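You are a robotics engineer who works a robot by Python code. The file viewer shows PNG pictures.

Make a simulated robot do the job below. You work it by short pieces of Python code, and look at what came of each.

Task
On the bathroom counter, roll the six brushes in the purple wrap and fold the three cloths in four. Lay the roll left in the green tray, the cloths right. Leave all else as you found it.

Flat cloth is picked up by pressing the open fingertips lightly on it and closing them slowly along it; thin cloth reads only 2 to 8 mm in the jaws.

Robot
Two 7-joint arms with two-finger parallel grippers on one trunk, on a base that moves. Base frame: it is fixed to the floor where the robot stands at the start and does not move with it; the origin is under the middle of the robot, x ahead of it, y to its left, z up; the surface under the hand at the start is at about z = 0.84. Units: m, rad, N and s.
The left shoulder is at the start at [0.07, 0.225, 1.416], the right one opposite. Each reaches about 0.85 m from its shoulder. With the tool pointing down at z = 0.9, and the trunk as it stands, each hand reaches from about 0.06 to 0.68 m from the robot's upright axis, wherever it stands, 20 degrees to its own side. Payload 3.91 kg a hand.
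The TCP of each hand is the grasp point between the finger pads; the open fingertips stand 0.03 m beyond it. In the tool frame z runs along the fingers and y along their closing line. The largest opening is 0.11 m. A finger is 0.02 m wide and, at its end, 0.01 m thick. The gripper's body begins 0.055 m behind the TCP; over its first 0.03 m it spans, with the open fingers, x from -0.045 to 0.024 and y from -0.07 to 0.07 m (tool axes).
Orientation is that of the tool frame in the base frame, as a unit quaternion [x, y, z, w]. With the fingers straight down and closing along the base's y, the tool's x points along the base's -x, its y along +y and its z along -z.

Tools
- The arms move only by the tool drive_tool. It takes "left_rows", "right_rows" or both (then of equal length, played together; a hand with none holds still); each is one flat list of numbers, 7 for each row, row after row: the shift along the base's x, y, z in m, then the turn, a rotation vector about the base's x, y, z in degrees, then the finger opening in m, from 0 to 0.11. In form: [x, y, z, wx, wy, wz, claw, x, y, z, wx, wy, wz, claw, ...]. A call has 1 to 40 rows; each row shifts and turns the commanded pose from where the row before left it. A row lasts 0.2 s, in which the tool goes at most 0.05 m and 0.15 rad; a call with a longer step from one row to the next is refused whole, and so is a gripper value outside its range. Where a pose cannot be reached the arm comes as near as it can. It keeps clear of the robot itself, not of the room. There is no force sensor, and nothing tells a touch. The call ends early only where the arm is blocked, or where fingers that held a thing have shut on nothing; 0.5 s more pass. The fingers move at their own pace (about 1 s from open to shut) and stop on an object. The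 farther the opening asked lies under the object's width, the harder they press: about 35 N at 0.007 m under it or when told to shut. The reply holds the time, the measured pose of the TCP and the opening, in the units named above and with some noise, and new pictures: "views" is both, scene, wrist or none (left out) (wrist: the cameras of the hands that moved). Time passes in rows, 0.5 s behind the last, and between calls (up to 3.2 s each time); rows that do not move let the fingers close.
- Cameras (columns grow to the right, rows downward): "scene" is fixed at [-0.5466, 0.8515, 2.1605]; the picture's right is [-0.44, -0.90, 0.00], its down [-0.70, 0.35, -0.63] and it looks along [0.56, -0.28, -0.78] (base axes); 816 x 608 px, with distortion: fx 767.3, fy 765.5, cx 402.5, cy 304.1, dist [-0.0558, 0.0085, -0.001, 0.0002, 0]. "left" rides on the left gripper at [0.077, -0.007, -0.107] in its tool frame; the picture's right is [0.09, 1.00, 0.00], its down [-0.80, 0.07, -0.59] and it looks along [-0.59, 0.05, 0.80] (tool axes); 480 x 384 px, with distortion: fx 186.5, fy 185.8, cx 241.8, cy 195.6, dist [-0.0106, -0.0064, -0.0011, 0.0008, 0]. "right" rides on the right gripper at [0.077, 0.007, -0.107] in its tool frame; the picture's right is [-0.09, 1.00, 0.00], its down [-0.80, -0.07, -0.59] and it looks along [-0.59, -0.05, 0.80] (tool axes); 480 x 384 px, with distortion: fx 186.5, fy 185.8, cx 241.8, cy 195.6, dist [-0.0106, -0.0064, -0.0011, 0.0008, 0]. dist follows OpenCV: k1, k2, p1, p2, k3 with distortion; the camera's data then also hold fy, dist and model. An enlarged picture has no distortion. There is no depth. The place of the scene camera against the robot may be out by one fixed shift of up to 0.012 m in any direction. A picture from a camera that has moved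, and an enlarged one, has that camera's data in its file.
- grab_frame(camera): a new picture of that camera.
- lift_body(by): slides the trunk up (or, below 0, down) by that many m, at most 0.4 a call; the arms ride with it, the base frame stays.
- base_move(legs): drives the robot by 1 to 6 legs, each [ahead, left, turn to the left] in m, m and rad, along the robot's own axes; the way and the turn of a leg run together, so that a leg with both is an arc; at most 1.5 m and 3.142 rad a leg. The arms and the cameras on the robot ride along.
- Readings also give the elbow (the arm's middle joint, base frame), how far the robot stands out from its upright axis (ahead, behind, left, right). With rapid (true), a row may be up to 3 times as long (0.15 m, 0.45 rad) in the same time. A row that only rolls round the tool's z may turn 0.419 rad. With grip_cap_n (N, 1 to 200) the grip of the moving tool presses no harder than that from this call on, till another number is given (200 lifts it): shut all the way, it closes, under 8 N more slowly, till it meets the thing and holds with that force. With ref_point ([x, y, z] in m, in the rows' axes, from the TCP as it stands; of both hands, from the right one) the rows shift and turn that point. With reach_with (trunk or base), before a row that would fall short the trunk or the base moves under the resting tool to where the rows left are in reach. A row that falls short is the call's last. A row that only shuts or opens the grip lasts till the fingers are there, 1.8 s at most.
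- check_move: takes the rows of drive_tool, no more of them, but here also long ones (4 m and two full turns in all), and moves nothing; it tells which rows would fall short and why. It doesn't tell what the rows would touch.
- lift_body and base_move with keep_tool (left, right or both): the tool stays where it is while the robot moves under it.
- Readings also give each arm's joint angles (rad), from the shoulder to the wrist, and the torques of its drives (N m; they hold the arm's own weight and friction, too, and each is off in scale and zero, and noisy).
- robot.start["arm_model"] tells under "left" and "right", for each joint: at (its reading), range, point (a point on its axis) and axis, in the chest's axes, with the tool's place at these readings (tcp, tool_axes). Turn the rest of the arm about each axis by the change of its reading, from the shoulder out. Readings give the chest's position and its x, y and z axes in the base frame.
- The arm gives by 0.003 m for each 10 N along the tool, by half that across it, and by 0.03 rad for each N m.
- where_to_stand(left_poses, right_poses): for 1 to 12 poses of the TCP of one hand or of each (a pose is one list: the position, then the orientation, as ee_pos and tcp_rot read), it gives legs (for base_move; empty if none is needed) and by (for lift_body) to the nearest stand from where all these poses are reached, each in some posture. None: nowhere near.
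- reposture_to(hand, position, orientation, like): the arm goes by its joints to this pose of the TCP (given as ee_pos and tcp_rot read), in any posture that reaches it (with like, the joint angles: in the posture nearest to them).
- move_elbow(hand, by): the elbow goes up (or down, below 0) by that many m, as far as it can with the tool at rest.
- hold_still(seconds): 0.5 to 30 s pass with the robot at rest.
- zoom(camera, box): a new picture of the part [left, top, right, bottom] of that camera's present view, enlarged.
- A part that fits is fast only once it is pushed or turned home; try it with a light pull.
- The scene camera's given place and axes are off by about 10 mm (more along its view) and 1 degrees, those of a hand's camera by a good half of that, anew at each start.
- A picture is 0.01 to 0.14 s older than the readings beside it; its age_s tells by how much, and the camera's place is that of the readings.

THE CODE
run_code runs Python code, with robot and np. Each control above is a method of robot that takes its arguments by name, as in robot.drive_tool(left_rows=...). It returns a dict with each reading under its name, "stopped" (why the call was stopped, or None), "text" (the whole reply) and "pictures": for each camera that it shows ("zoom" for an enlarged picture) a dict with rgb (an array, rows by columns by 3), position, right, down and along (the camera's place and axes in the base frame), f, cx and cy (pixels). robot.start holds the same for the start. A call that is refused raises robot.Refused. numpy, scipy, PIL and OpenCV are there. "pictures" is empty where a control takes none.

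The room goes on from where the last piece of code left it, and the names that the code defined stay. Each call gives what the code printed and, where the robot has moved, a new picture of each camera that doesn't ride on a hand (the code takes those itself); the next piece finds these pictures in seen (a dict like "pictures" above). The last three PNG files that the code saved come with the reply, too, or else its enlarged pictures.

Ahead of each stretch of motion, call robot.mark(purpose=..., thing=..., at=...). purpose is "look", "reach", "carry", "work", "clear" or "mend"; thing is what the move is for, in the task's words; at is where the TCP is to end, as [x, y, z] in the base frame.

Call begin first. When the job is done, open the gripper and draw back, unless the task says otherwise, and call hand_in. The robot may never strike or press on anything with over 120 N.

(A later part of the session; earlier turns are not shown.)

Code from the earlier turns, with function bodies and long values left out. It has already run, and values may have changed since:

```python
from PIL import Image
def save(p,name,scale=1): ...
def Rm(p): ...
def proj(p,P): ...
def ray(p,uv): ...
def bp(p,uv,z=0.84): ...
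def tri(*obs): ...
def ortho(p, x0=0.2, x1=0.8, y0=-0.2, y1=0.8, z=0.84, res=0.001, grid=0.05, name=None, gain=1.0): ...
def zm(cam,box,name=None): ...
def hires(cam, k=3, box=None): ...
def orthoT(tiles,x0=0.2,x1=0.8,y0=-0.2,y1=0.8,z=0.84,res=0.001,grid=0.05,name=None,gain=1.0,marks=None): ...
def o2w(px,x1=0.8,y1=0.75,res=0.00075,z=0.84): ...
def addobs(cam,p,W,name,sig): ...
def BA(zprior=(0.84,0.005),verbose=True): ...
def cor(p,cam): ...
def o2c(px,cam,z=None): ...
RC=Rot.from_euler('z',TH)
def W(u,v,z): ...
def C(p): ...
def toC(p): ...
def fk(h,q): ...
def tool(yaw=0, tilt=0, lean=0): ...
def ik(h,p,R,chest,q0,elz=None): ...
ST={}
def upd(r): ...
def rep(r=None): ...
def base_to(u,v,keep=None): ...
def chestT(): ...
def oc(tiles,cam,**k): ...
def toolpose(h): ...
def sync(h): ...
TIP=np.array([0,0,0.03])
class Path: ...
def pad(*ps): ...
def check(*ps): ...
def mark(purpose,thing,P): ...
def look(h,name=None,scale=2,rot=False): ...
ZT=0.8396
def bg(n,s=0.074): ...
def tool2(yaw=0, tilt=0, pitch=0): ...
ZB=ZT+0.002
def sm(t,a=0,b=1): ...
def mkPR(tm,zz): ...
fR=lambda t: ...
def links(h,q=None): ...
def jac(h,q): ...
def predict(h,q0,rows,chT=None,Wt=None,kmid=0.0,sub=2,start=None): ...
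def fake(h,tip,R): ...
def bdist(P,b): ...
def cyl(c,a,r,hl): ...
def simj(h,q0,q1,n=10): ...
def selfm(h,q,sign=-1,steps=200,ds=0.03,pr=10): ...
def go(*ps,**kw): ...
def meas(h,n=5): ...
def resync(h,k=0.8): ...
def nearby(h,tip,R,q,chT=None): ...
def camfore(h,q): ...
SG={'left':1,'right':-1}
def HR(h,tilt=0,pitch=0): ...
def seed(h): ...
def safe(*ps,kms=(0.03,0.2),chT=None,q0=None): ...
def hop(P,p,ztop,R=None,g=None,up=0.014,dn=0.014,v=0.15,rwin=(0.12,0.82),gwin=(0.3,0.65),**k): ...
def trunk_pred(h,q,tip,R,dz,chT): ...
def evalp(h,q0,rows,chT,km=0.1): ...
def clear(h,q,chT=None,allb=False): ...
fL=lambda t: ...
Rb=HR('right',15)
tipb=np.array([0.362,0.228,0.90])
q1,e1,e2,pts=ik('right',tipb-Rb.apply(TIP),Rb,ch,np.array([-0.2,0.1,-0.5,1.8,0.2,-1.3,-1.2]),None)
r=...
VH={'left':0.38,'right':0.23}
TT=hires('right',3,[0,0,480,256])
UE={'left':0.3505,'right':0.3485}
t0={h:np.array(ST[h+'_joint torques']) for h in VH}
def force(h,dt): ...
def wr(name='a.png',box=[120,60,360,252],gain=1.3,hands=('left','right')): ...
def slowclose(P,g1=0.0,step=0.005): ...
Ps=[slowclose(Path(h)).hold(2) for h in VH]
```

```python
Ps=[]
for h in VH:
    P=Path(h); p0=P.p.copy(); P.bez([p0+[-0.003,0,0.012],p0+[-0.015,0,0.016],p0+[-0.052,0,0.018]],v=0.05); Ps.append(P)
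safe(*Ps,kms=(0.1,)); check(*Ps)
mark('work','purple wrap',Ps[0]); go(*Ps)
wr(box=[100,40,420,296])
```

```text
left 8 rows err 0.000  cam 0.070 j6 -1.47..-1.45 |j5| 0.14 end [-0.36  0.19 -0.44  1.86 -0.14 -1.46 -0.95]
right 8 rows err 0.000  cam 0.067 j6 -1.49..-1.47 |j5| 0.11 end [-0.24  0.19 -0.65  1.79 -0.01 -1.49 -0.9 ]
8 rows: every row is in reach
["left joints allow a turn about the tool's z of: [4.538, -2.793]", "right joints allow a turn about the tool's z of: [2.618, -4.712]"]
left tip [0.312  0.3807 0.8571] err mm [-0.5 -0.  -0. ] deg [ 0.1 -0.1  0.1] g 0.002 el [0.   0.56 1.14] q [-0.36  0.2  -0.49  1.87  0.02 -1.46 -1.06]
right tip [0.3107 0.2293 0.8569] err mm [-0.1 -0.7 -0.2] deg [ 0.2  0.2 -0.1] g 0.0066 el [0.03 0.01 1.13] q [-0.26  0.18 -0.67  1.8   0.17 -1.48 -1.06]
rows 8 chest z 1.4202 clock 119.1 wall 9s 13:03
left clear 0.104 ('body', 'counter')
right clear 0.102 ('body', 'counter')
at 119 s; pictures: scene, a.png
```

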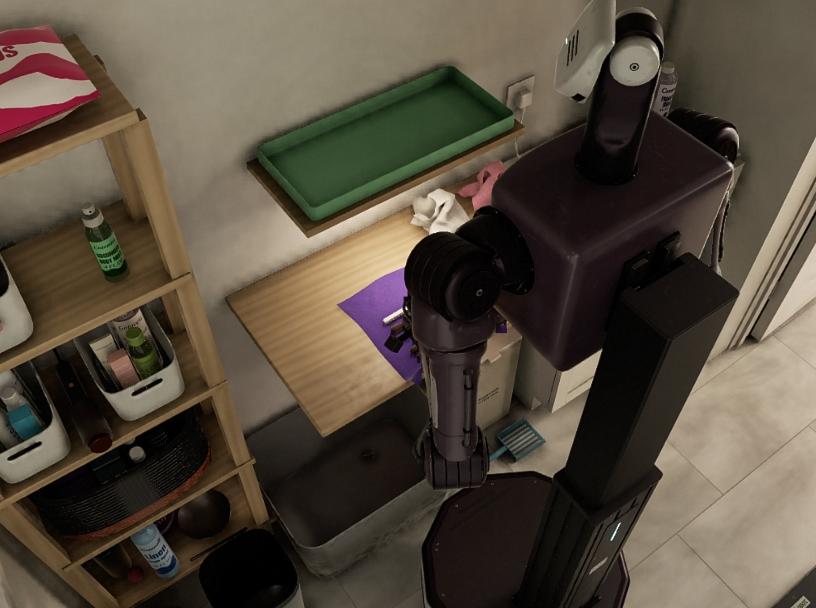

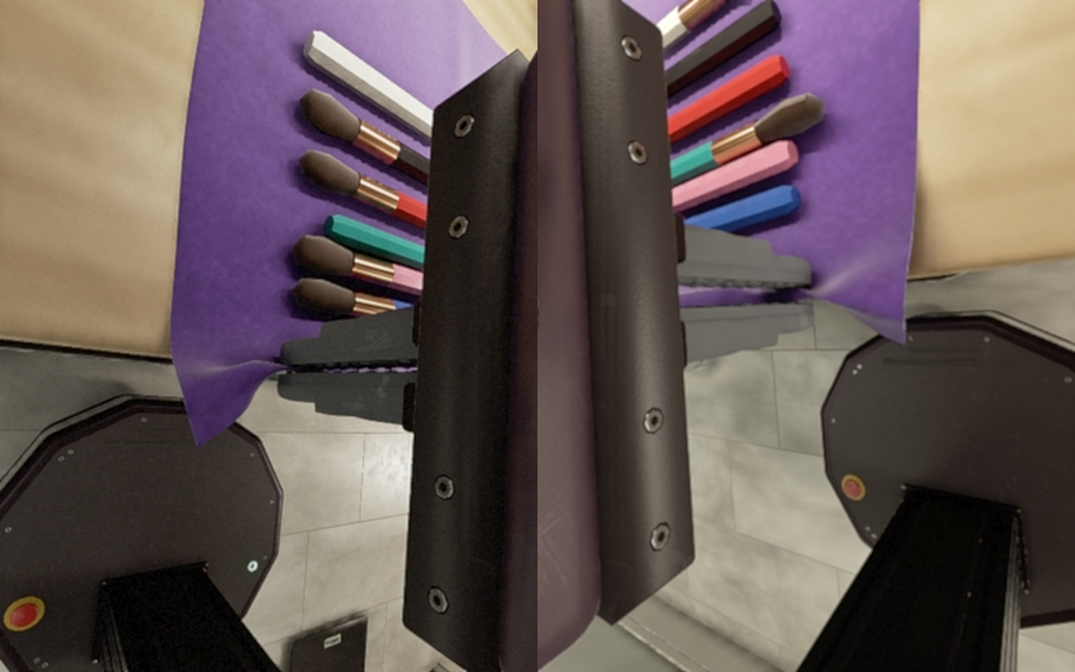

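```python
TT=hires('left',3,[160,0,480,256]); oc(TT,'left',name='a.png',x0=0.28,x1=0.60,y0=0.2,y1=0.48,res=0.0004,z=ZB+0.006,grid=0.02)
for tl in (-10,-20):
  Ps=[]
  for h in VH:
    P=Path(h); v=P.p[1]; P.bez([[0.33,v,0.895],[0.37,v,0.90],[0.43,v,0.89],[0.457,v,0.866]],HR(h,tl),v=0.06,rwin=(0.2,1)); Ps.append(P)
  safe(*Ps,kms=(0.05,0.2)); check(*Ps)
```

```text
left 16 rows err 0.000 shel 0.016(j6,r12) cam 0.066 j6 -1.69..-1.47 |j5| 0.15 end [ 0.14 -0.09 -0.21  1.34 -0.15 -1.67 -1.19]
left 16 rows err 0.000 shel 0.015(j6,r12) cam 0.063 j6 -1.69..-1.47 |j5| 0.28 end [ 0.15 -0.09 -0.18  1.33 -0.28 -1.67 -1.09]
right 16 rows err 0.000 shel 0.015(j6,r13) cam 0.065 j6 -1.68..-1.50 |j5| 0.16 end [ 0.19 -0.14 -0.33  1.25 -0.06 -1.65 -1.16]
right 16 rows err 0.000 shel 0.015(j6,r13) cam 0.061 j6 -1.68..-1.50 |j5| 0.25 end [ 0.2  -0.14 -0.29  1.24 -0.25 -1.65 -1.  ]
16 rows: every row is in reach
left 16 rows err 0.000 shel 0.016(j6,r12) cam 0.064 j6 -1.79..-1.47 |j5| 0.13 end [ 0.27 -0.14 -0.14  1.14 -0.13 -1.78 -1.25]
left 16 rows err 0.000 shel 0.016(j6,r11) cam 0.062 j6 -1.79..-1.47 |j5| 0.23 end [ 0.28 -0.14 -0.11  1.14 -0.23 -1.78 -1.16]
right 16 rows err 0.000 shel 0.016(j6,r11) cam 0.064 j6 -1.77..-1.50 |j5| 0.16 end [ 0.32 -0.2  -0.24  1.05 -0.05 -1.75 -1.21]
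right 16 rows err 0.000 shel 0.014(j6,r11) cam 0.059 j6 -1.77..-1.50 |j5| 0.22 end [ 0.33 -0.21 -0.2   1.04 -0.22 -1.75 -1.08]
16 rows: every row is in reach
at 119 s; pictures: scene, a.png
```

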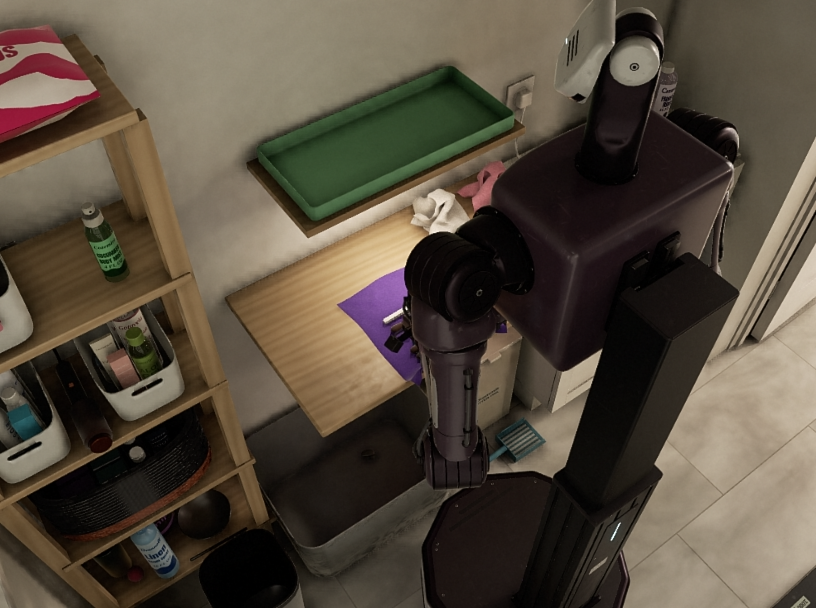

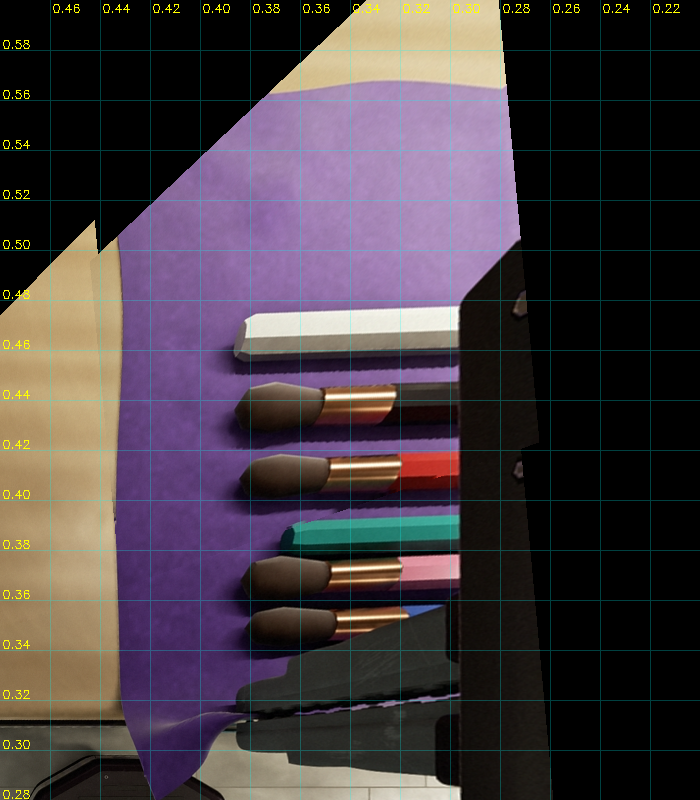

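```python
Ps=[]
for h in VH:
    P=Path(h); v=P.p[1]; P.bez([[0.327,v,0.885],[0.36,v,0.89],[0.41,v,0.879]],HR(h,2),v=0.05); Ps.append(P)
safe(*Ps,kms=(0.1,))
mark('work','purple wrap, first flap over the brushes',Ps[0]); go(*Ps)
wr(box=[100,40,420,296])
```

```text
left 13 rows err 0.000 shel 0.051(j6,r13) cam 0.068 j6 -1.54..-1.47 |j5| 0.21 end [-0.13  0.06 -0.33  1.7  -0.21 -1.53 -1.02]
right 13 rows err 0.000 shel 0.048(j6,r13) cam 0.065 j6 -1.56..-1.50 |j5| 0.14 end [-0.04  0.05 -0.51  1.63 -0.12 -1.54 -0.95]
["left joints allow a turn about the tool's z of: [3.142, -3.142]", "right joints allow a turn about the tool's z of: [2.443, -3.316]"]
left tip [0.4094 0.3805 0.8791] err mm [-0.6 -0.3  0.1] deg [ 0.2  0.  -0. ] g 0.002 el [0.07 0.52 1.12] q [-0.13  0.08 -0.39  1.72 -0.04 -1.54 -1.13]
right tip [0.4103 0.2295 0.8787] err mm [ 0.2 -0.4 -0.3] deg [-0.2 -0.1 -0. ] g 0.0066 el [0.09 0.05 1.12] q [-0.06  0.05 -0.55  1.65  0.1  -1.54 -1.12]
rows 13 chest z 1.4202 clock 122.4 wall 17s 13:04
left clear 0.055 ('j6', 'shelf')
right clear 0.054 ('j6', 'shelf')
at 122 s; pictures: scene, a.png
```

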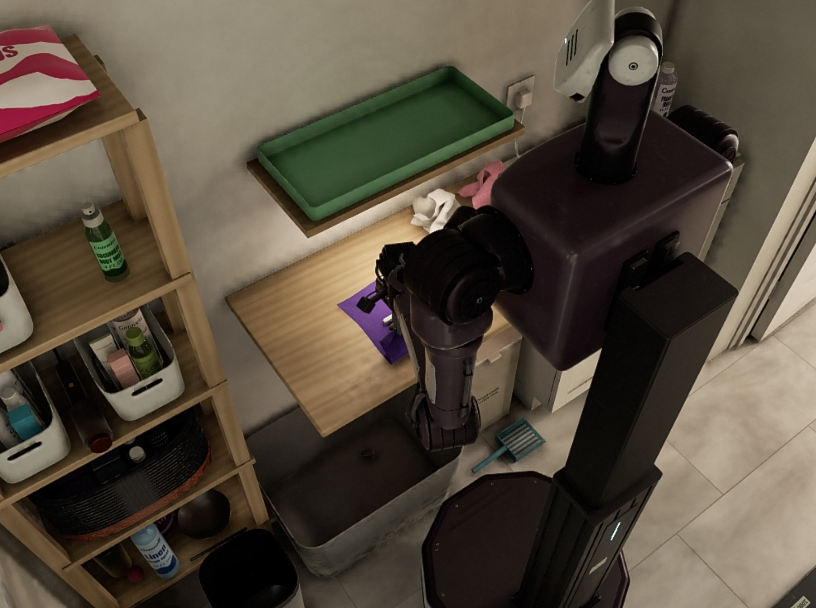

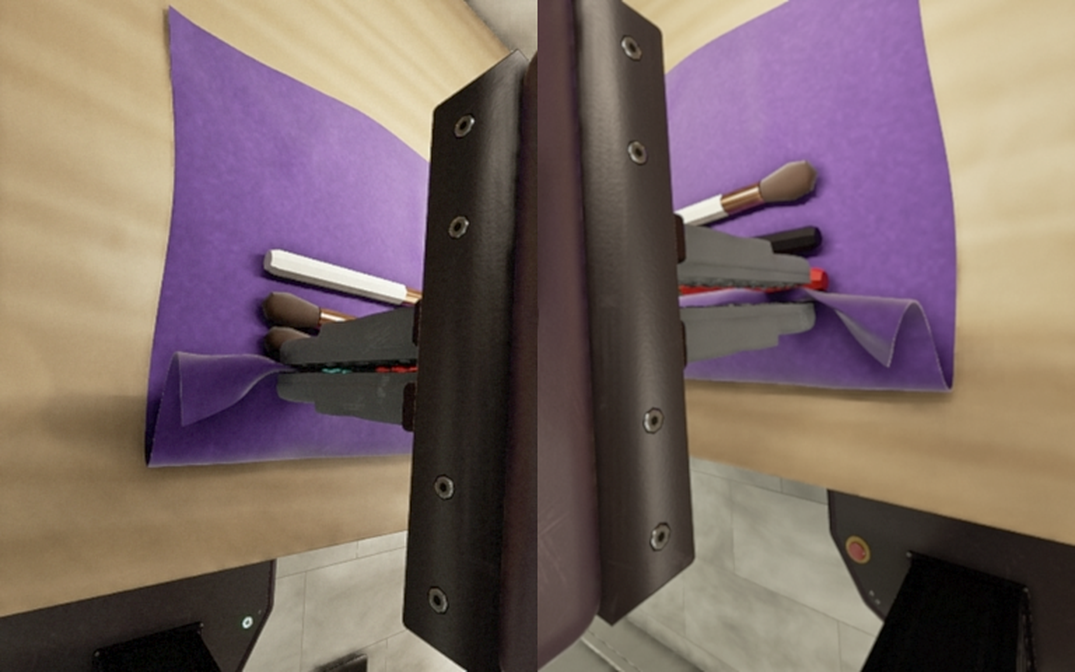

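```python
def both(name='b.png',x0=0.32,x1=0.60,y0=0.14,y1=0.47,res=0.0004,z=None,ym=0.305,k=3,grid=0.02):
    z=ZB+0.006 if z is None else z
    a=oc(hires('left',k,[80,0,400,256]),'left',x0=x0,x1=x1,y0=ym,y1=y1,res=res,z=z,grid=grid,gain=1.3)
    b=oc(hires('right',k,[80,0,400,256]),'right',x0=x0,x1=x1,y0=y0,y1=ym,res=res,z=z,grid=grid,gain=1.3)
    Image.fromarray(np.hstack([a,b])).save(name)
both()
for tl in (-20,-30):
  Ps=[]
  for h in VH:
    P=Path(h); v=P.p[1]; P.bez([[0.435,v,0.872],[0.458,v,0.864]],HR(h,tl),v=0.08,w=0.1); Ps.append(P)
  safe(*Ps,kms=(0.1,)); check(*Ps)
```

```text
left 6 rows err 0.000 shel 0.022(j5,r5) cam 0.065 j6 -1.77..-1.56 |j5| 0.16 end [ 0.27 -0.14 -0.13  1.14 -0.16 -1.77 -1.22]
right 6 rows err 0.000 shel 0.021(j5,r5) cam 0.065 j6 -1.74..-1.57 |j5| 0.08 end [ 0.33 -0.2  -0.23  1.04 -0.08 -1.74 -1.19]
6 rows: right hand would fall short: row 5, 6 (row 5: the arm would meet the robot's body; short by 0.011 m and 0.07 rad; another posture of the arm reaches the last pose; with reach_with the robot looks for a place from which the rows are in reach)
left 7 rows err 0.000 shel 0.023(j5,r5) cam 0.064 j6 -1.84..-1.57 |j5| 0.14 end [ 0.43 -0.17 -0.07  0.87 -0.14 -1.84 -1.25]
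right 7 rows err 0.000 shel 0.019(j5,r7) cam 0.064 j6 -1.79..-1.57 |j5| 0.08 end [ 0.5  -0.25 -0.13  0.75 -0.08 -1.79 -1.22]
7 rows: right hand would fall short: row 4, 5, 6, 7 (row 4: the arm would meet the robot's body; short by 0.004 m and 0.035 rad; another posture of the arm reaches the last pose; with reach_with the robot looks for a place from which the rows are in reach)
at 122 s; pictures: scene, b.png
```

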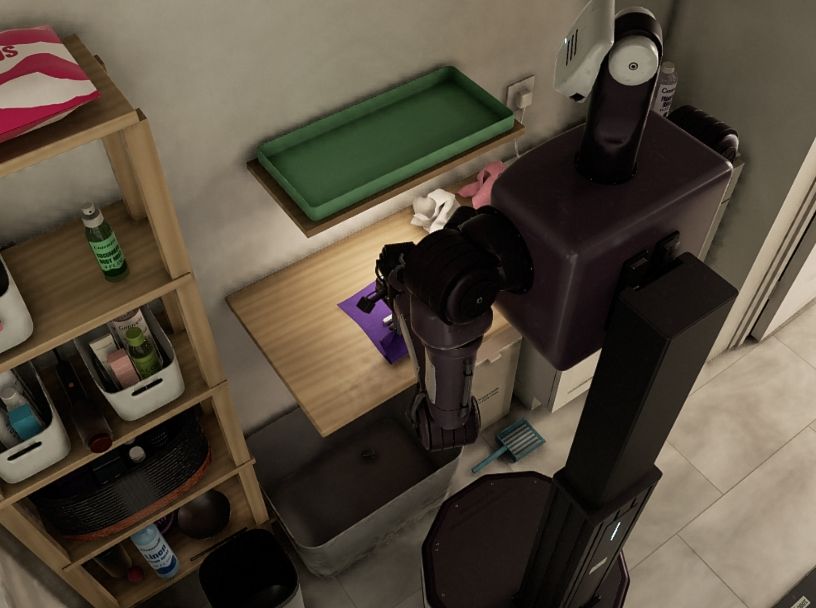

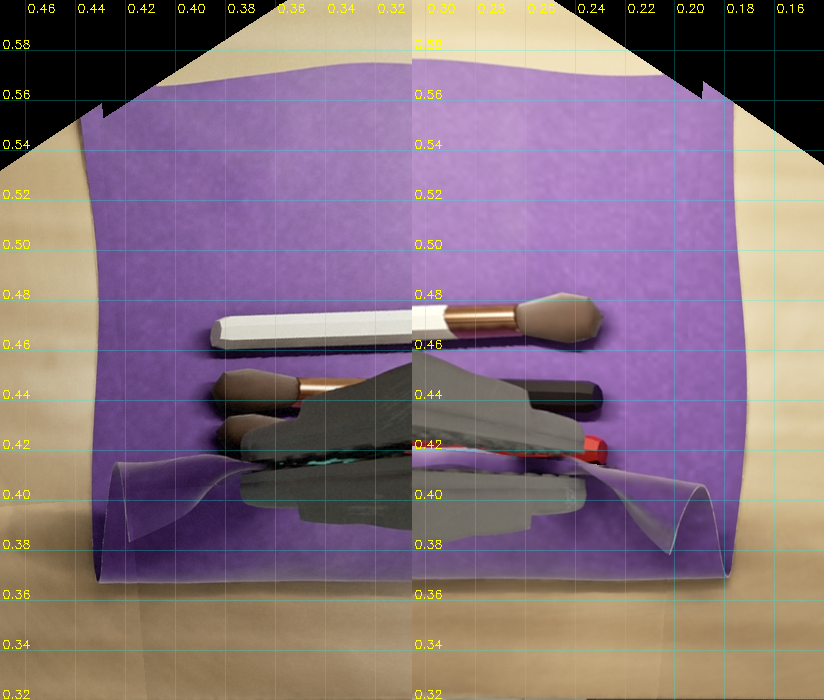

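```python
Ps=[]
for h in VH:
    P=Path(h); v=P.p[1]; P.bez([[0.44,v,0.874],[0.462,v,0.868],[0.464,v,0.861]],HR(h,-10),v=0.045,w=0.1); Ps.append(P)
safe(*Ps,kms=(0.1,)); r=check(*Ps)
if r.get('every row is in reach') is not None or 'every row' in r['text']:
    mark('work','purple wrap, first flap over the brushes',Ps[0]); go(*Ps); both(); wr(box=[100,40,420,296])
```

```text
left 9 rows err 0.000 shel 0.022(j6,r6) cam 0.067 j6 -1.65..-1.54 |j5| 0.21 end [ 0.17 -0.09 -0.19  1.3  -0.21 -1.65 -1.15]
right 9 rows err 0.000 shel 0.021(j6,r6) cam 0.066 j6 -1.63..-1.54 |j5| 0.13 end [ 0.22 -0.14 -0.31  1.21 -0.13 -1.63 -1.1 ]
9 rows: every row is in reach
["left joints allow a turn about the tool's z of: [2.967, -1.222]", "right joints allow a turn about the tool's z of: [0.175, -3.491]"]
left tip [0.4638 0.3807 0.8609] err mm [-0.3 -0.  -0. ] deg [ 0.  -0.1 -0.2] g 0.002 el [0.15 0.48 1.13] q [ 0.15 -0.08 -0.23  1.32 -0.09 -1.66 -1.23]
right tip [0.4652 0.229  0.8597] err mm [ 1.3 -1.1 -1.3] deg [ 0.3  0.1 -0. ] g 0.0066 el [0.17 0.1  1.13] q [ 0.2  -0.14 -0.33  1.23  0.02 -1.63 -1.24]
rows 9 chest z 1.4202 clock 125.4 wall 22s 13:05
left clear 0.028 ('j6', 'shelf')
right clear 0.029 ('j6', 'shelf')
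at 126 s; pictures: scene, b.png, a.png
```

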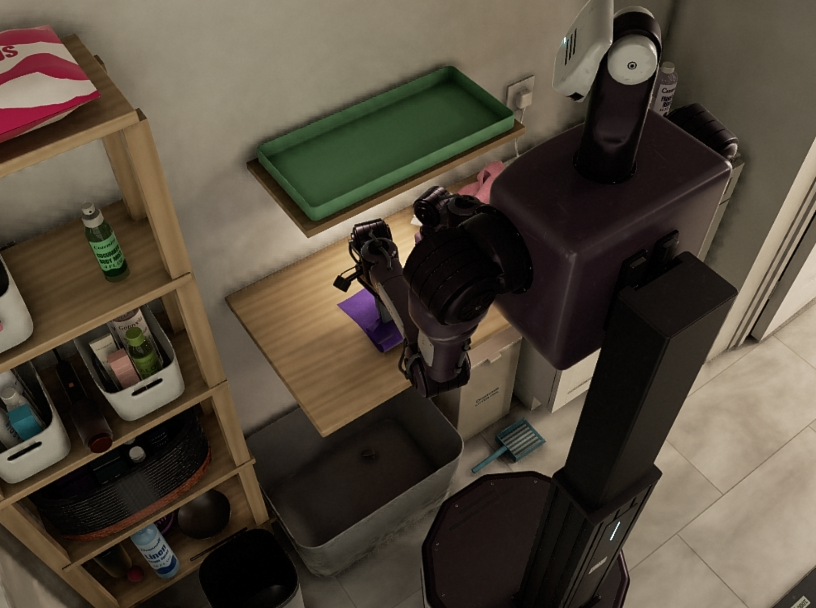

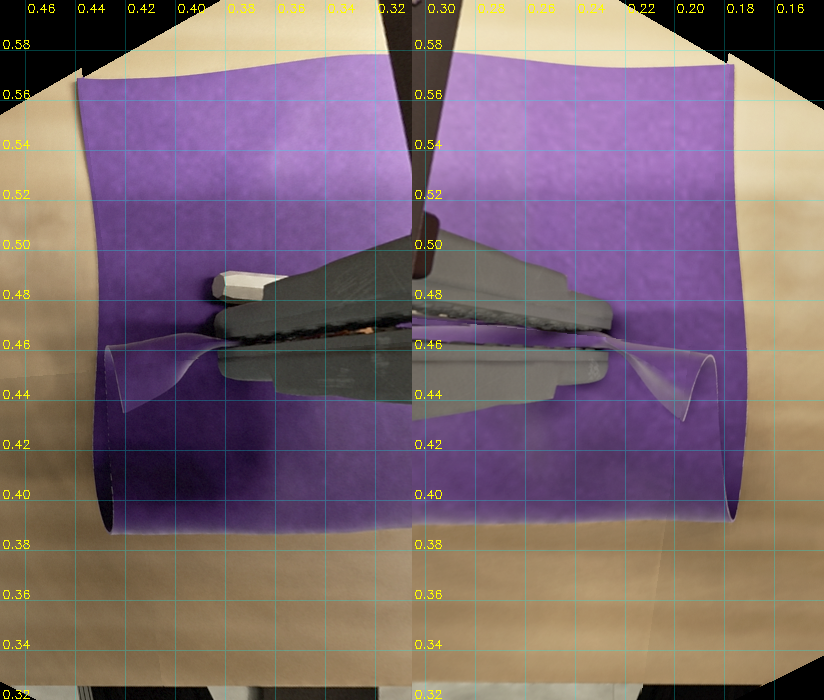

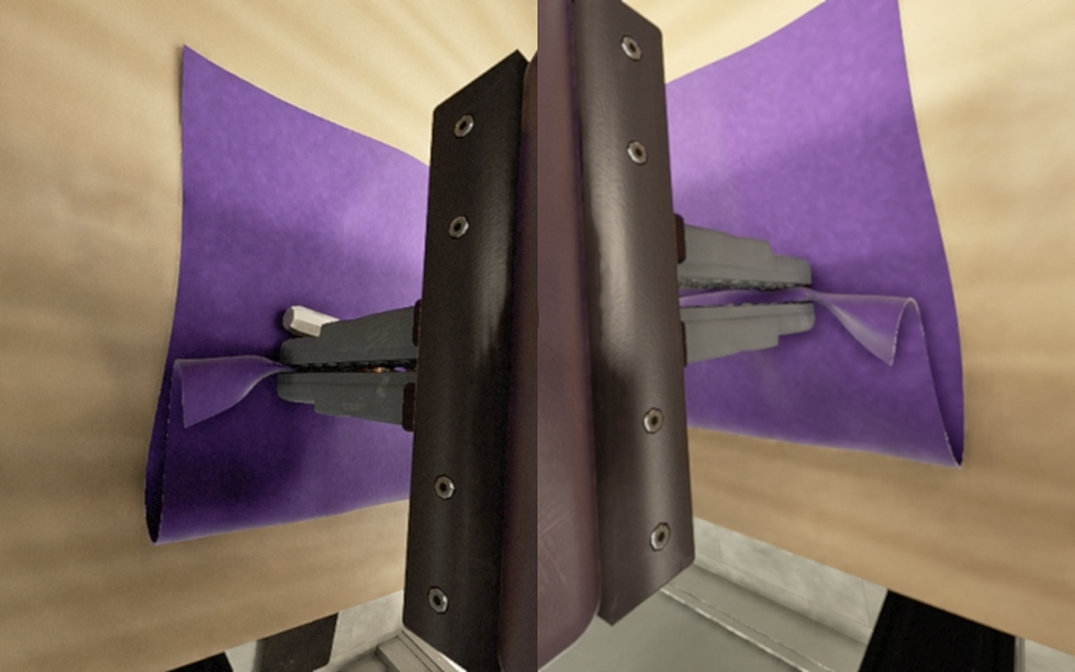

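```python
def tst(u,dv,pit,seq,vc=0.303):
    Ps=[]
    for h in ('left','right'):
        P=Path(h); v=vc+SG[h]*dv; P.line([0.45,v,0.865],HR(h,0,pit),v=0.25,ease=False); P.line([u,v,0.85],HR(h,0,pit),v=0.25,ease=False)
        for t in seq: P.line([u,v,0.855],HR(h,t,pit),v=0.25,ease=False)
        Ps.append(P)
    print(u,dv,pit,seq,end=' '); check(*Ps); return Ps
for u in (0.37,0.39):
  for dv,pit in ((0.06,0),(0.055,8),(0.05,15)):
    Ps=tst(u,dv,pit,[-10,-20,-30,-40,-50])
```

```text
0.37 0.06 0 [-10, -20, -30, -40, -50] 14 rows: left hand would fall short: row 13, 14 (row 13: the arm would meet the robot's body; short by 0.003 m and 0.087 rad; another posture of the arm reaches the last pose; with reach_with the robot looks for a place from which the rows are in reach)
right hand would fall short: row 13, 14 (row 13: joint 3 at its end (1 is at the shoulder); short by 0.003 m and 0.087 rad; another posture of the arm reaches the last pose; with reach_with the robot looks for a place from which the rows are in reach)
0.37 0.055 8 [-10, -20, -30, -40, -50] 14 rows: left hand would fall short: row 13, 14 (row 13: the arm would meet the robot's body; short by 0.003 m and 0.087 rad; another posture of the arm reaches the last pose; with reach_with the robot looks for a place from which the rows are in reach)
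right hand would fall short: row 14 (row 14: joint 3 at its end (1 is at the shoulder); short by 0.004 m and 0.087 rad; another posture of the arm reaches the last pose; with reach_with the robot looks for a place from which the rows are in reach)
0.37 0.05 15 [-10, -20, -30, -40, -50] 15 rows: left hand would fall short: row 8, 9, 10, 11, 12, 13, 14, 15 (row 8: the arm would meet the robot's body; short by 0.002 m and 0.087 rad; another posture of the arm reaches the last pose; with reach_with the robot looks for a place from which the rows are in reach)
0.39 0.06 0 [-10, -20, -30, -40, -50] 14 rows: left hand would fall short: row 12, 13, 14 (row 12: the arm would meet the robot's body; short by 0.003 m and 0.087 rad; another posture of the arm reaches the last pose; with reach_with the robot looks for a place from which the rows are in reach)
right hand would fall short: row 12, 13, 14 (row 12: the arm can't take that pose from this posture; short by 0.003 m and 0.087 rad; another posture of the arm reaches the last pose; with reach_with the robot looks for a place from which the rows are in reach)
0.39 0.055 8 [-10, -20, -30, -40, -50] 14 rows: left hand would fall short: row 12, 13, 14 (row 12: the arm would meet the robot's body; short by 0.003 m and 0.087 rad; another posture of the arm reaches the last pose; with reach_with the robot looks for a place from which the rows are in reach)
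right hand would fall short: row 13, 14 (row 13: joint 3 at its end (1 is at the shoulder); short by 0.003 m and 0.07 rad; another posture of the arm reaches the last pose; with reach_with the robot looks for a place from which the rows are in reach)
0.39 0.05 15 [-10, -20, -30, -40, -50] 15 rows: left hand would fall short: row 8, 9, 10, 11, 12, 13, 14, 15 (row 8: the arm would meet the robot's body; short by 0.002 m and 0.087 rad; another posture of the arm reaches the last pose; with reach_with the robot looks for a place from which the rows are in reach)
right hand would fall short: row 15 (row 15: joint 3 at its end (1 is at the shoulder); short by 0.004 m and 0.087 rad; another posture of the arm reaches the last pose; with reach_with the robot looks for a place from which the rows are in reach)
at 126 s; pictures: scene
```

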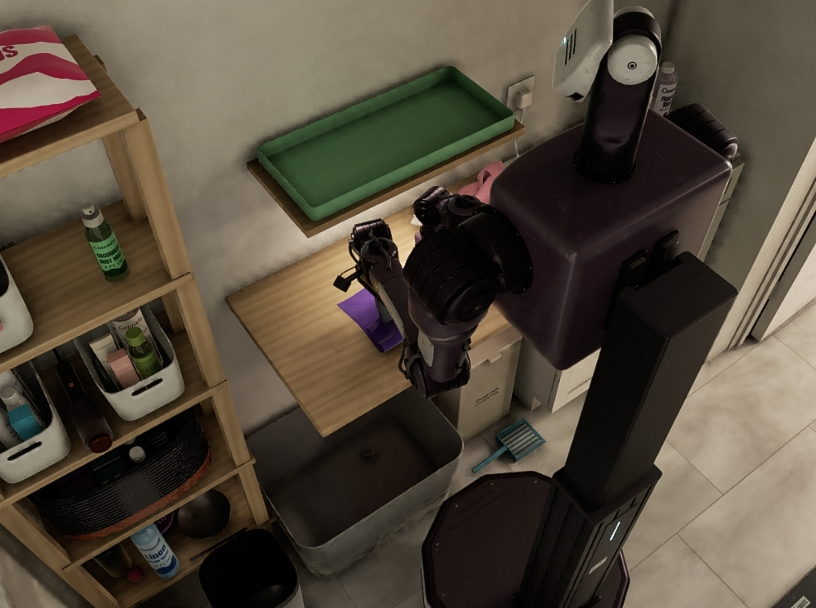

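```python
Ps=[]
for h in VH:
    P=Path(h); v=P.p[1]; P.line([0.478,v,0.8605],HR(h,-6),v=0.04); P.grip(0.02); P.line([0.516,v,0.8595],HR(h,4),v=0.05,w=0.1); Ps.append(P)
safe(*Ps,kms=(0.1,)); r=check(*Ps)
if 'every row' in r['text']:
    mark('work','purple wrap, first flap over the brushes',Ps[0]); go(*Ps); both(); wr(box=[100,40,420,296])
```

```text
left 11 rows err 0.000 shel 0.025(j5,r11) cam 0.070 j6 -1.64..-1.42 |j5| 0.24 end [ 0.19  0.   -0.29  1.31 -0.24 -1.42 -1.04]
right 11 rows err 0.000 shel 0.023(j5,r11) cam 0.070 j6 -1.62..-1.41 |j5| 0.16 end [ 0.25 -0.05 -0.43  1.23 -0.16 -1.41 -0.99]
11 rows: every row is in reach
["left joints allow a turn about the tool's z of: [4.189, -1.222]", "right joints allow a turn about the tool's z of: [0.524, -4.363]"]
left tip [0.5159 0.381  0.8597] err mm [-0.1  0.3  0.2] deg [ 0.1  0.  -0.1] g 0.02 el [0.16 0.5  1.13] q [ 0.16 -0.02 -0.31  1.33 -0.07 -1.43 -1.18]
right tip [0.5158 0.2294 0.8592] err mm [-0.1 -0.5 -0.3] deg [-0.1  0.3 -0.1] g 0.0207 el [0.17 0.09 1.13] q [ 0.22 -0.09 -0.43  1.25  0.12 -1.41 -1.26]
rows 11 chest z 1.4206 clock 129.4 wall 22s 13:07
left clear 0.027 ('j6', 'shelf')
right clear 0.027 ('j6', 'shelf')
at 129 s; pictures: scene, b.png, a.png
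```

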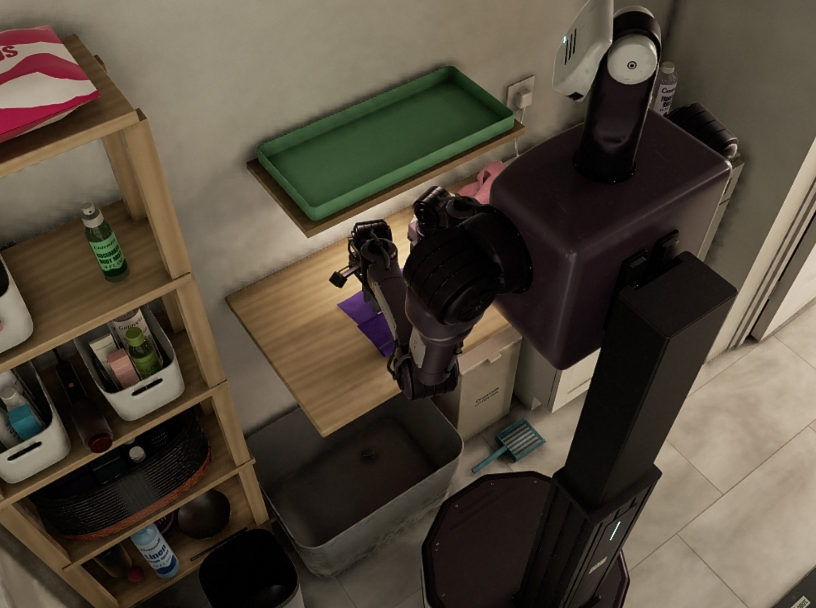

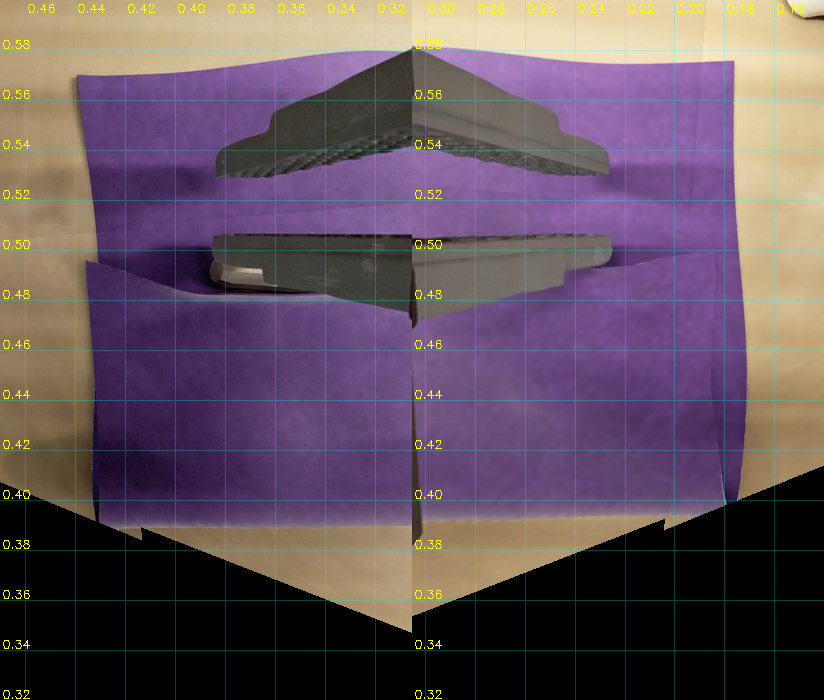

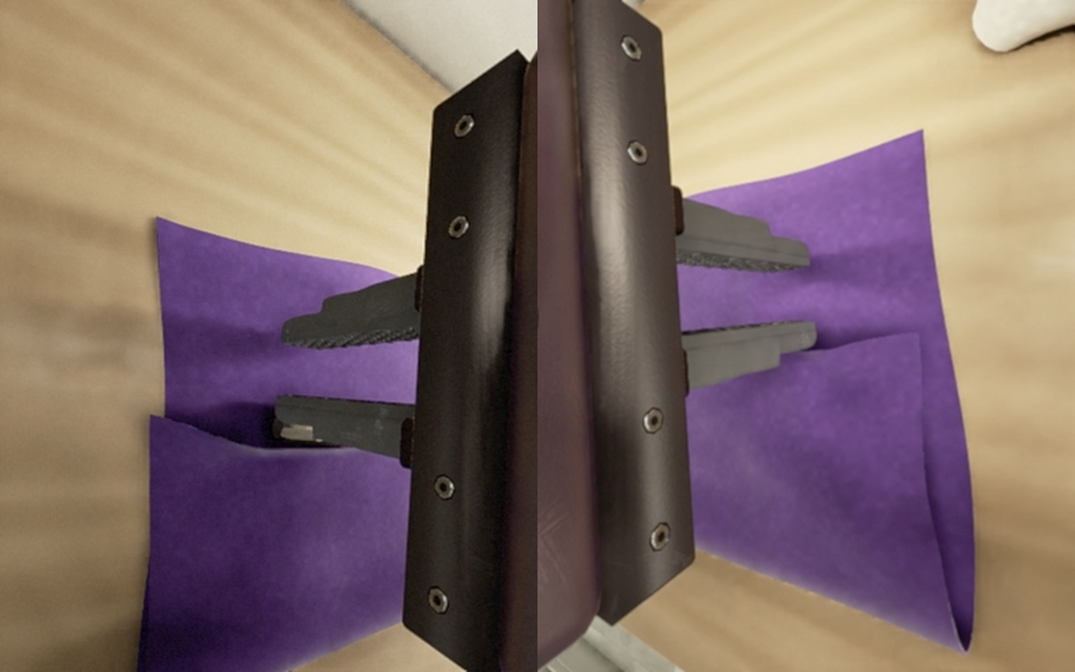

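```python
a_=np.rot90(zm('left',[170,120,270,200])['rgb'],1); b_=np.rot90(zm('right',[210,120,310,200])['rgb'],-1)
im=np.hstack([a_,b_]); im=(255*(im/255.)**(1/1.8)).astype(np.uint8); Image.fromarray(im).resize((1152,720),Image.LANCZOS).save('a.png')
z=zm('scene',[320,270,456,371]); Image.fromarray((255*(z['rgb']/255.)**(1/1.5)).astype(np.uint8)).save('b.png')
```

```text
at 129 s; pictures: a.png, b.png
```

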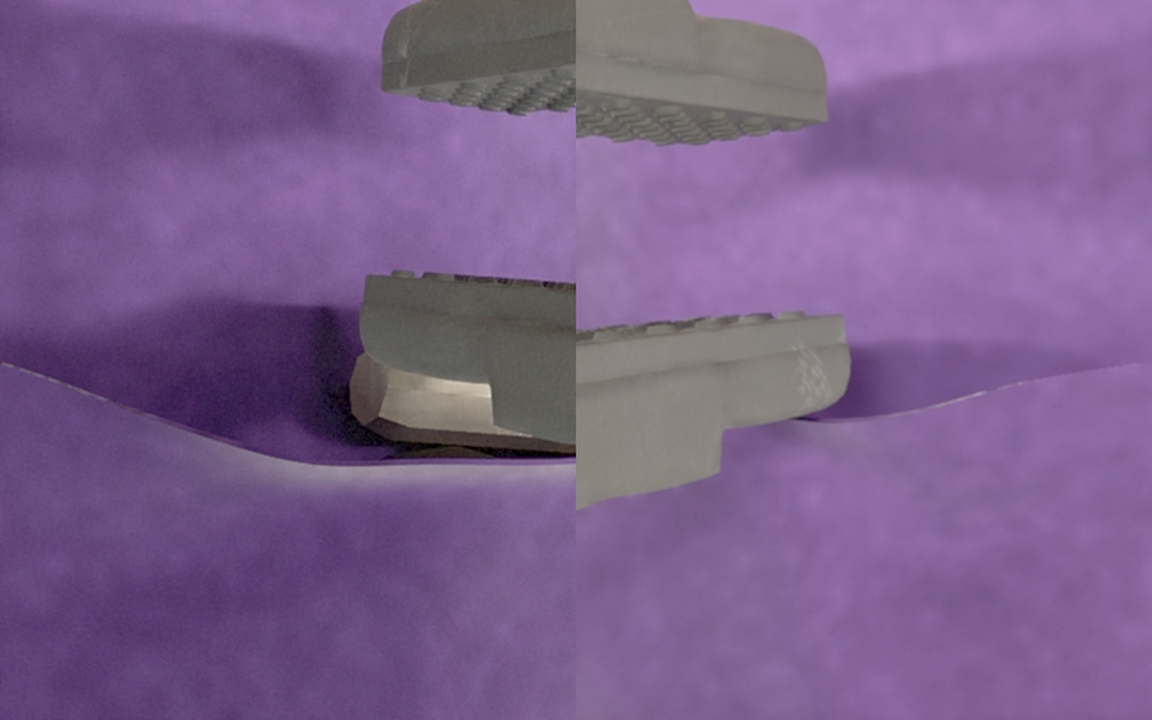

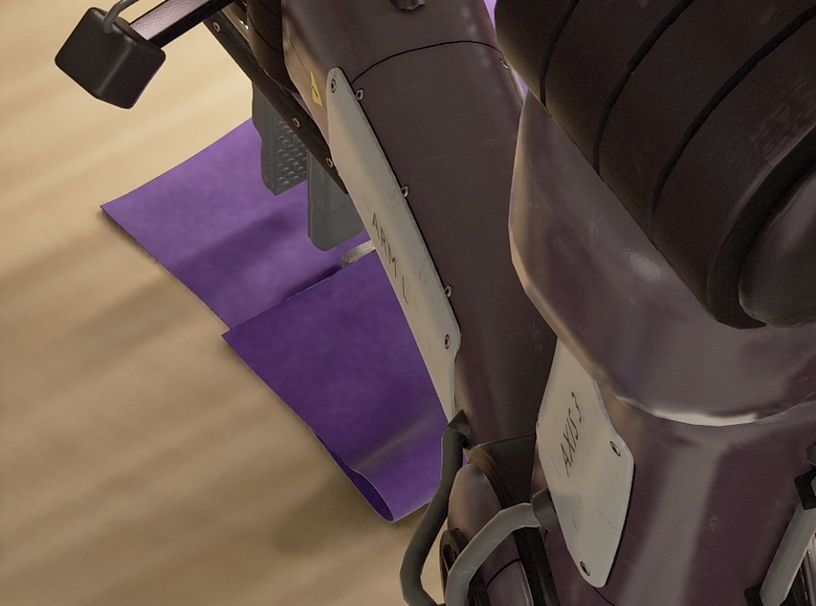

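```python
def tst(vl,vr,pl,pr,u=0.37,seq=(-10,-20,-30,-35,-40,-45)):
    Ps=[]
    for h,v,pit in (('left',vl,pl),('right',vr,pr)):
        P=Path(h); P.line([0.445,v,0.862],HR(h,0,pit),0.11,v=0.2,n=3,ease=False); P.line([0.445,v,0.845],ease=False); P.line([u,v,0.848],g=0.035,v=0.2,n=2,ease=False)
        for t in seq: P.line([u,v,0.853],HR(h,t,pit),v=0.25,ease=False,w=0.2)
        Ps.append(P)
    fl={p.h+'_rows':[float(x) for r in p.flat() for x in r] for p in Ps}
    print(vl,vr,pl,pr,len(Ps[0].rows),robot.check_move(**fl)['text'].replace('another posture of the arm reaches the last pose; with reach_with the robot looks for a place from which the rows are in reach',''))
    return Ps
for vl,vr,pl,pr in ((0.355,0.25,0,0),(0.345,0.25,0,0),(0.345,0.25,5,5),(0.345,0.25,5,12),(0.34,0.26,8,12),(0.335,0.265,8,18),(0.335,0.265,12,15)):
    Ps=tst(vl,vr,pl,pr)
```

```text
0.355 0.25 0 0 12 right hand would fall short: row 10, 12 (row 10: the arm would meet the other arm; short by 0.003 m and 0.105 rad; )
0.345 0.25 0 0 12 left hand would fall short: row 11 (row 11: the arm would meet the robot's body; short by 0.004 m and 0.14 rad; the last pose is in reach with the trunk moved by -0.1 m; with reach_with the robot looks for a place from which the rows are in reach)
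right hand would fall short: row 9, 10, 12 (row 9: the arm would meet the other arm; short by 0.002 m and 0.07 rad; )
0.345 0.25 5 5 12 left hand would fall short: row 12 (row 12: the arm would meet the other arm; short by 0.004 m and 0.122 rad; the last pose is in reach with the trunk moved by -0.05 m; with reach_with the robot looks for a place from which the rows are in reach)
right hand would fall short: row 11 (row 11: the arm would meet the other arm; short by 0.002 m and 0.07 rad; the last pose is in reach with the trunk moved by -0.05 m; with reach_with the robot looks for a place from which the rows are in reach)
0.345 0.25 5 12 12 right hand would fall short: row 12 (row 12: the arm would meet the robot's body; short by 0.003 m and 0.087 rad; )
0.34 0.26 8 12 12 every row is in reach
0.335 0.265 8 18 12 right hand would fall short: row 12 (row 12: the arm would meet the other arm; short by 0.002 m and 0.07 rad; )
0.335 0.265 12 15 12 every row is in reach
at 129 s; pictures: scene
```

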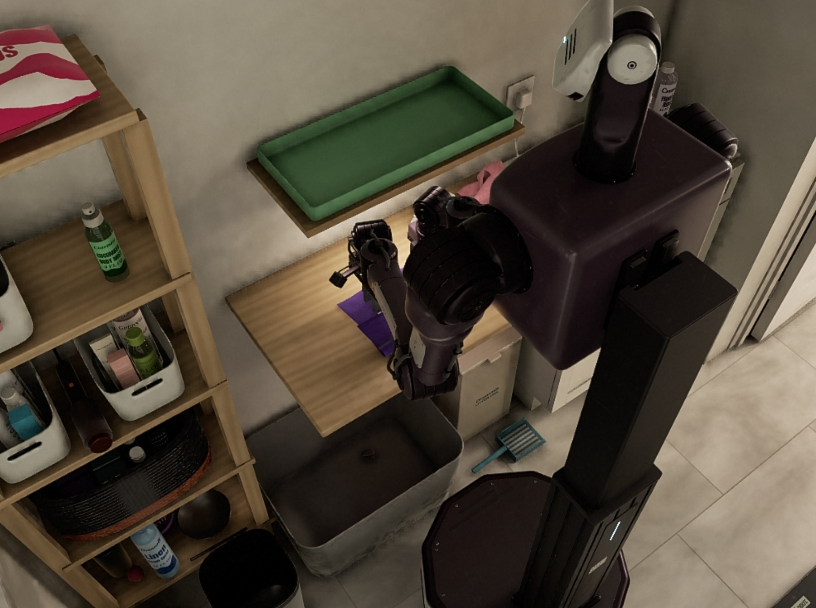

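```python
for u in (0.355,0.37):
  for vl,vr,pl,pr in ((0.338,0.268,13,16),(0.338,0.268,18,20),(0.338,0.268,24,24)):
    print(u,end=' '); Ps=tst(vl,vr,pl,pr,u,(-10,-20,-30,-40,-45,-50,-55,-60)); 
    if u==0.37: safe(*Ps,kms=(0.1,))
```

```text
0.355 0.338 0.268 13 16 15 left hand would fall short: row 13, 14, 15 (row 13: the arm would meet the other arm; short by 0.002 m and 0.052 rad; )
right hand would fall short: row 14, 15 (row 14: joint 3 at its end (1 is at the shoulder); short by 0.004 m and 0.07 rad; )
0.355 0.338 0.268 18 20 15 left hand would fall short: row 15 (row 15: joint 3 at its end (1 is at the shoulder); short by 0.004 m and 0.122 rad; )
right hand would fall short: row 15 (row 15: joint 3 at its end (1 is at the shoulder); short by 0.004 m and 0.122 rad; )
0.355 0.338 0.268 24 24 16 right hand would fall short: row 16 (row 16: joint 3 at its end (1 is at the shoulder); short by 0.002 m and 0.07 rad; )
0.37 0.338 0.268 13 16 14 left hand would fall short: row 13, 14 (row 13: joint 3 at its end (1 is at the shoulder); short by 0.005 m and 0.122 rad; the last pose is in reach with the trunk moved by -0.15 m; with reach_with the robot looks for a place from which the rows are in reach)
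right hand would fall short: row 13, 14 (row 13: joint 3 at its end (1 is at the shoulder); short by 0.004 m and 0.122 rad; the last pose is in reach with the trunk moved by -0.15 m; with reach_with the robot looks for a place from which the rows are in reach)
left 14 rows err 0.001 shel 0.031(j6,r1) coun 0.000(body,r14) cam 0.056 j6 -1.97..-1.39 |j5| 0.37 end [ 0.71 -0.19  0.27  0.16 -0.02 -1.85 -1.31]
right 14 rows err 0.005 shel 0.031(j6,r1) coun 0.000(body,r13) cam 0.060 j6 -1.90..-1.36 |j5| 0.23 end [ 0.68 -0.27  0.31  0.22 -0.08 -1.82 -1.2 ]
0.37 0.338 0.268 18 20 14 left hand would fall short: row 13, 14 (row 13: joint 3 at its end (1 is at the shoulder); short by 0.003 m and 0.07 rad; )
right hand would fall short: row 13, 14 (row 13: joint 3 at its end (1 is at the shoulder); short by 0.003 m and 0.07 rad; the last pose is in reach with the trunk moved by -0.1 m; with reach_with the robot looks for a place from which the rows are in reach)
left 14 rows err 0.000 shel 0.031(j6,r1) coun 0.000(body,r13) cam 0.057 j6 -1.97..-1.38 |j5| 0.44 end [ 0.67 -0.18  0.37  0.22 -0.11 -1.87 -1.25]
right 14 rows err 0.005 shel 0.031(j6,r1) coun 0.000(body,r13) cam 0.067 j6 -1.90..-1.35 |j5| 0.29 end [ 0.64 -0.29  0.3   0.29  0.28 -1.84 -1.53]
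0.37 0.338 0.268 24 24 15 left hand would fall short: row 15 (row 15: joint 3 at its end (1 is at the shoulder); short by 0.004 m and 0.087 rad; )
right hand would fall short: row 15 (row 15: joint 3 at its end (1 is at the shoulder); short by 0.005 m and 0.105 rad; the last pose is in reach with the trunk moved by -0.1 m; with reach_with the robot looks for a place from which the rows are in reach)
left 15 rows err 0.020 shel 0.030(j6,r1) coun 0.000(body,r14) cam 0.028 j6 -1.97..-1.27 |j5| 1.46 end [ 0.57 -0.21  0.43  0.39 -0.   -1.92 -1.36]
right 15 rows err 0.002 shel 0.030(j6,r1) coun 0.000(body,r14) cam 0.034 j6 -1.87..-1.27 |j5| 1.46 end [ 0.69 -0.22  0.46  0.17 -0.09 -1.79 -1.22]
at 129 s; pictures: scene
```

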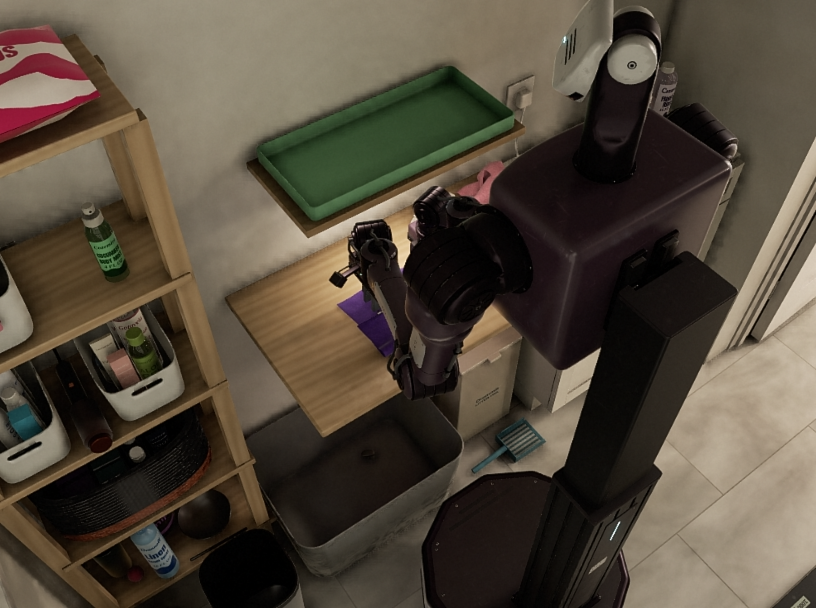

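```python
VG={'left':0.338,'right':0.268}; PG={'left':16,'right':18}
for h in VG: print(resync(h,0.6))
Ps=[]
for h in VG:
    P=Path(h); p0=P.p.copy(); P.bez([p0+[0,0,0.016],[0.50,(p0[1]+VG[h])/2,0.877],[0.45,VG[h],0.876],[0.4425,VG[h],0.868]],HR(h,0,PG[h]),0.11,v=0.08,rwin=(0,0.6),gwin=(0.35,0.9),w=0.1); Ps.append(P)
safe(*Ps,kms=(0.1,)); r=check(*Ps)
if 'every row' in r['text']:
    mark('reach','brushes in the purple wrap',Ps[0]); go(*Ps); both(z=0.851); wr(box=[80,40,400,296])
```

```text
[-0.1  0.3  0.2]
[-0.1 -0.5 -0.3]
left 8 rows err 0.000 shel 0.016(j6,r3) cam 0.075 j6 -1.49..-1.43 |j5| 0.40 end [-0.07 -0.24  0.01  1.53 -0.4  -1.46 -1.2 ]
right 8 rows err 0.000 shel 0.014(j6,r3) cam 0.078 j6 -1.45..-1.42 |j5| 0.26 end [-0.05 -0.27 -0.1   1.48 -0.26 -1.42 -1.23]
8 rows: every row is in reach
["left joints allow a turn about the tool's z of: [4.189, 0.0]", "right joints allow a turn about the tool's z of: [0.0, -4.363]"]
left tip [0.4421 0.3381 0.8676] err mm [-0.4  0.1 -0.4] deg [ 0.  -0.1  0.1] g 0.11 el [0.11 0.46 1.12] q [-0.   -0.15  0.02  1.48 -0.89 -1.41 -0.7 ]
right tip [0.4425 0.2669 0.8684] err mm [ 0.  -1.1  0.5] deg [-0.1 -0.1 -0. ] g 0.11 el [0.12 0.1  1.12] q [ 0.04 -0.14 -0.1   1.41 -0.9  -1.35 -0.58]
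rows 8 chest z 1.4206 clock 133.8 wall 7s 13:16
left clear 0.039 ('j6', 'shelf')
right clear 0.041 ('j6', 'shelf')
at 134 s; pictures: scene, b.png, a.png
```

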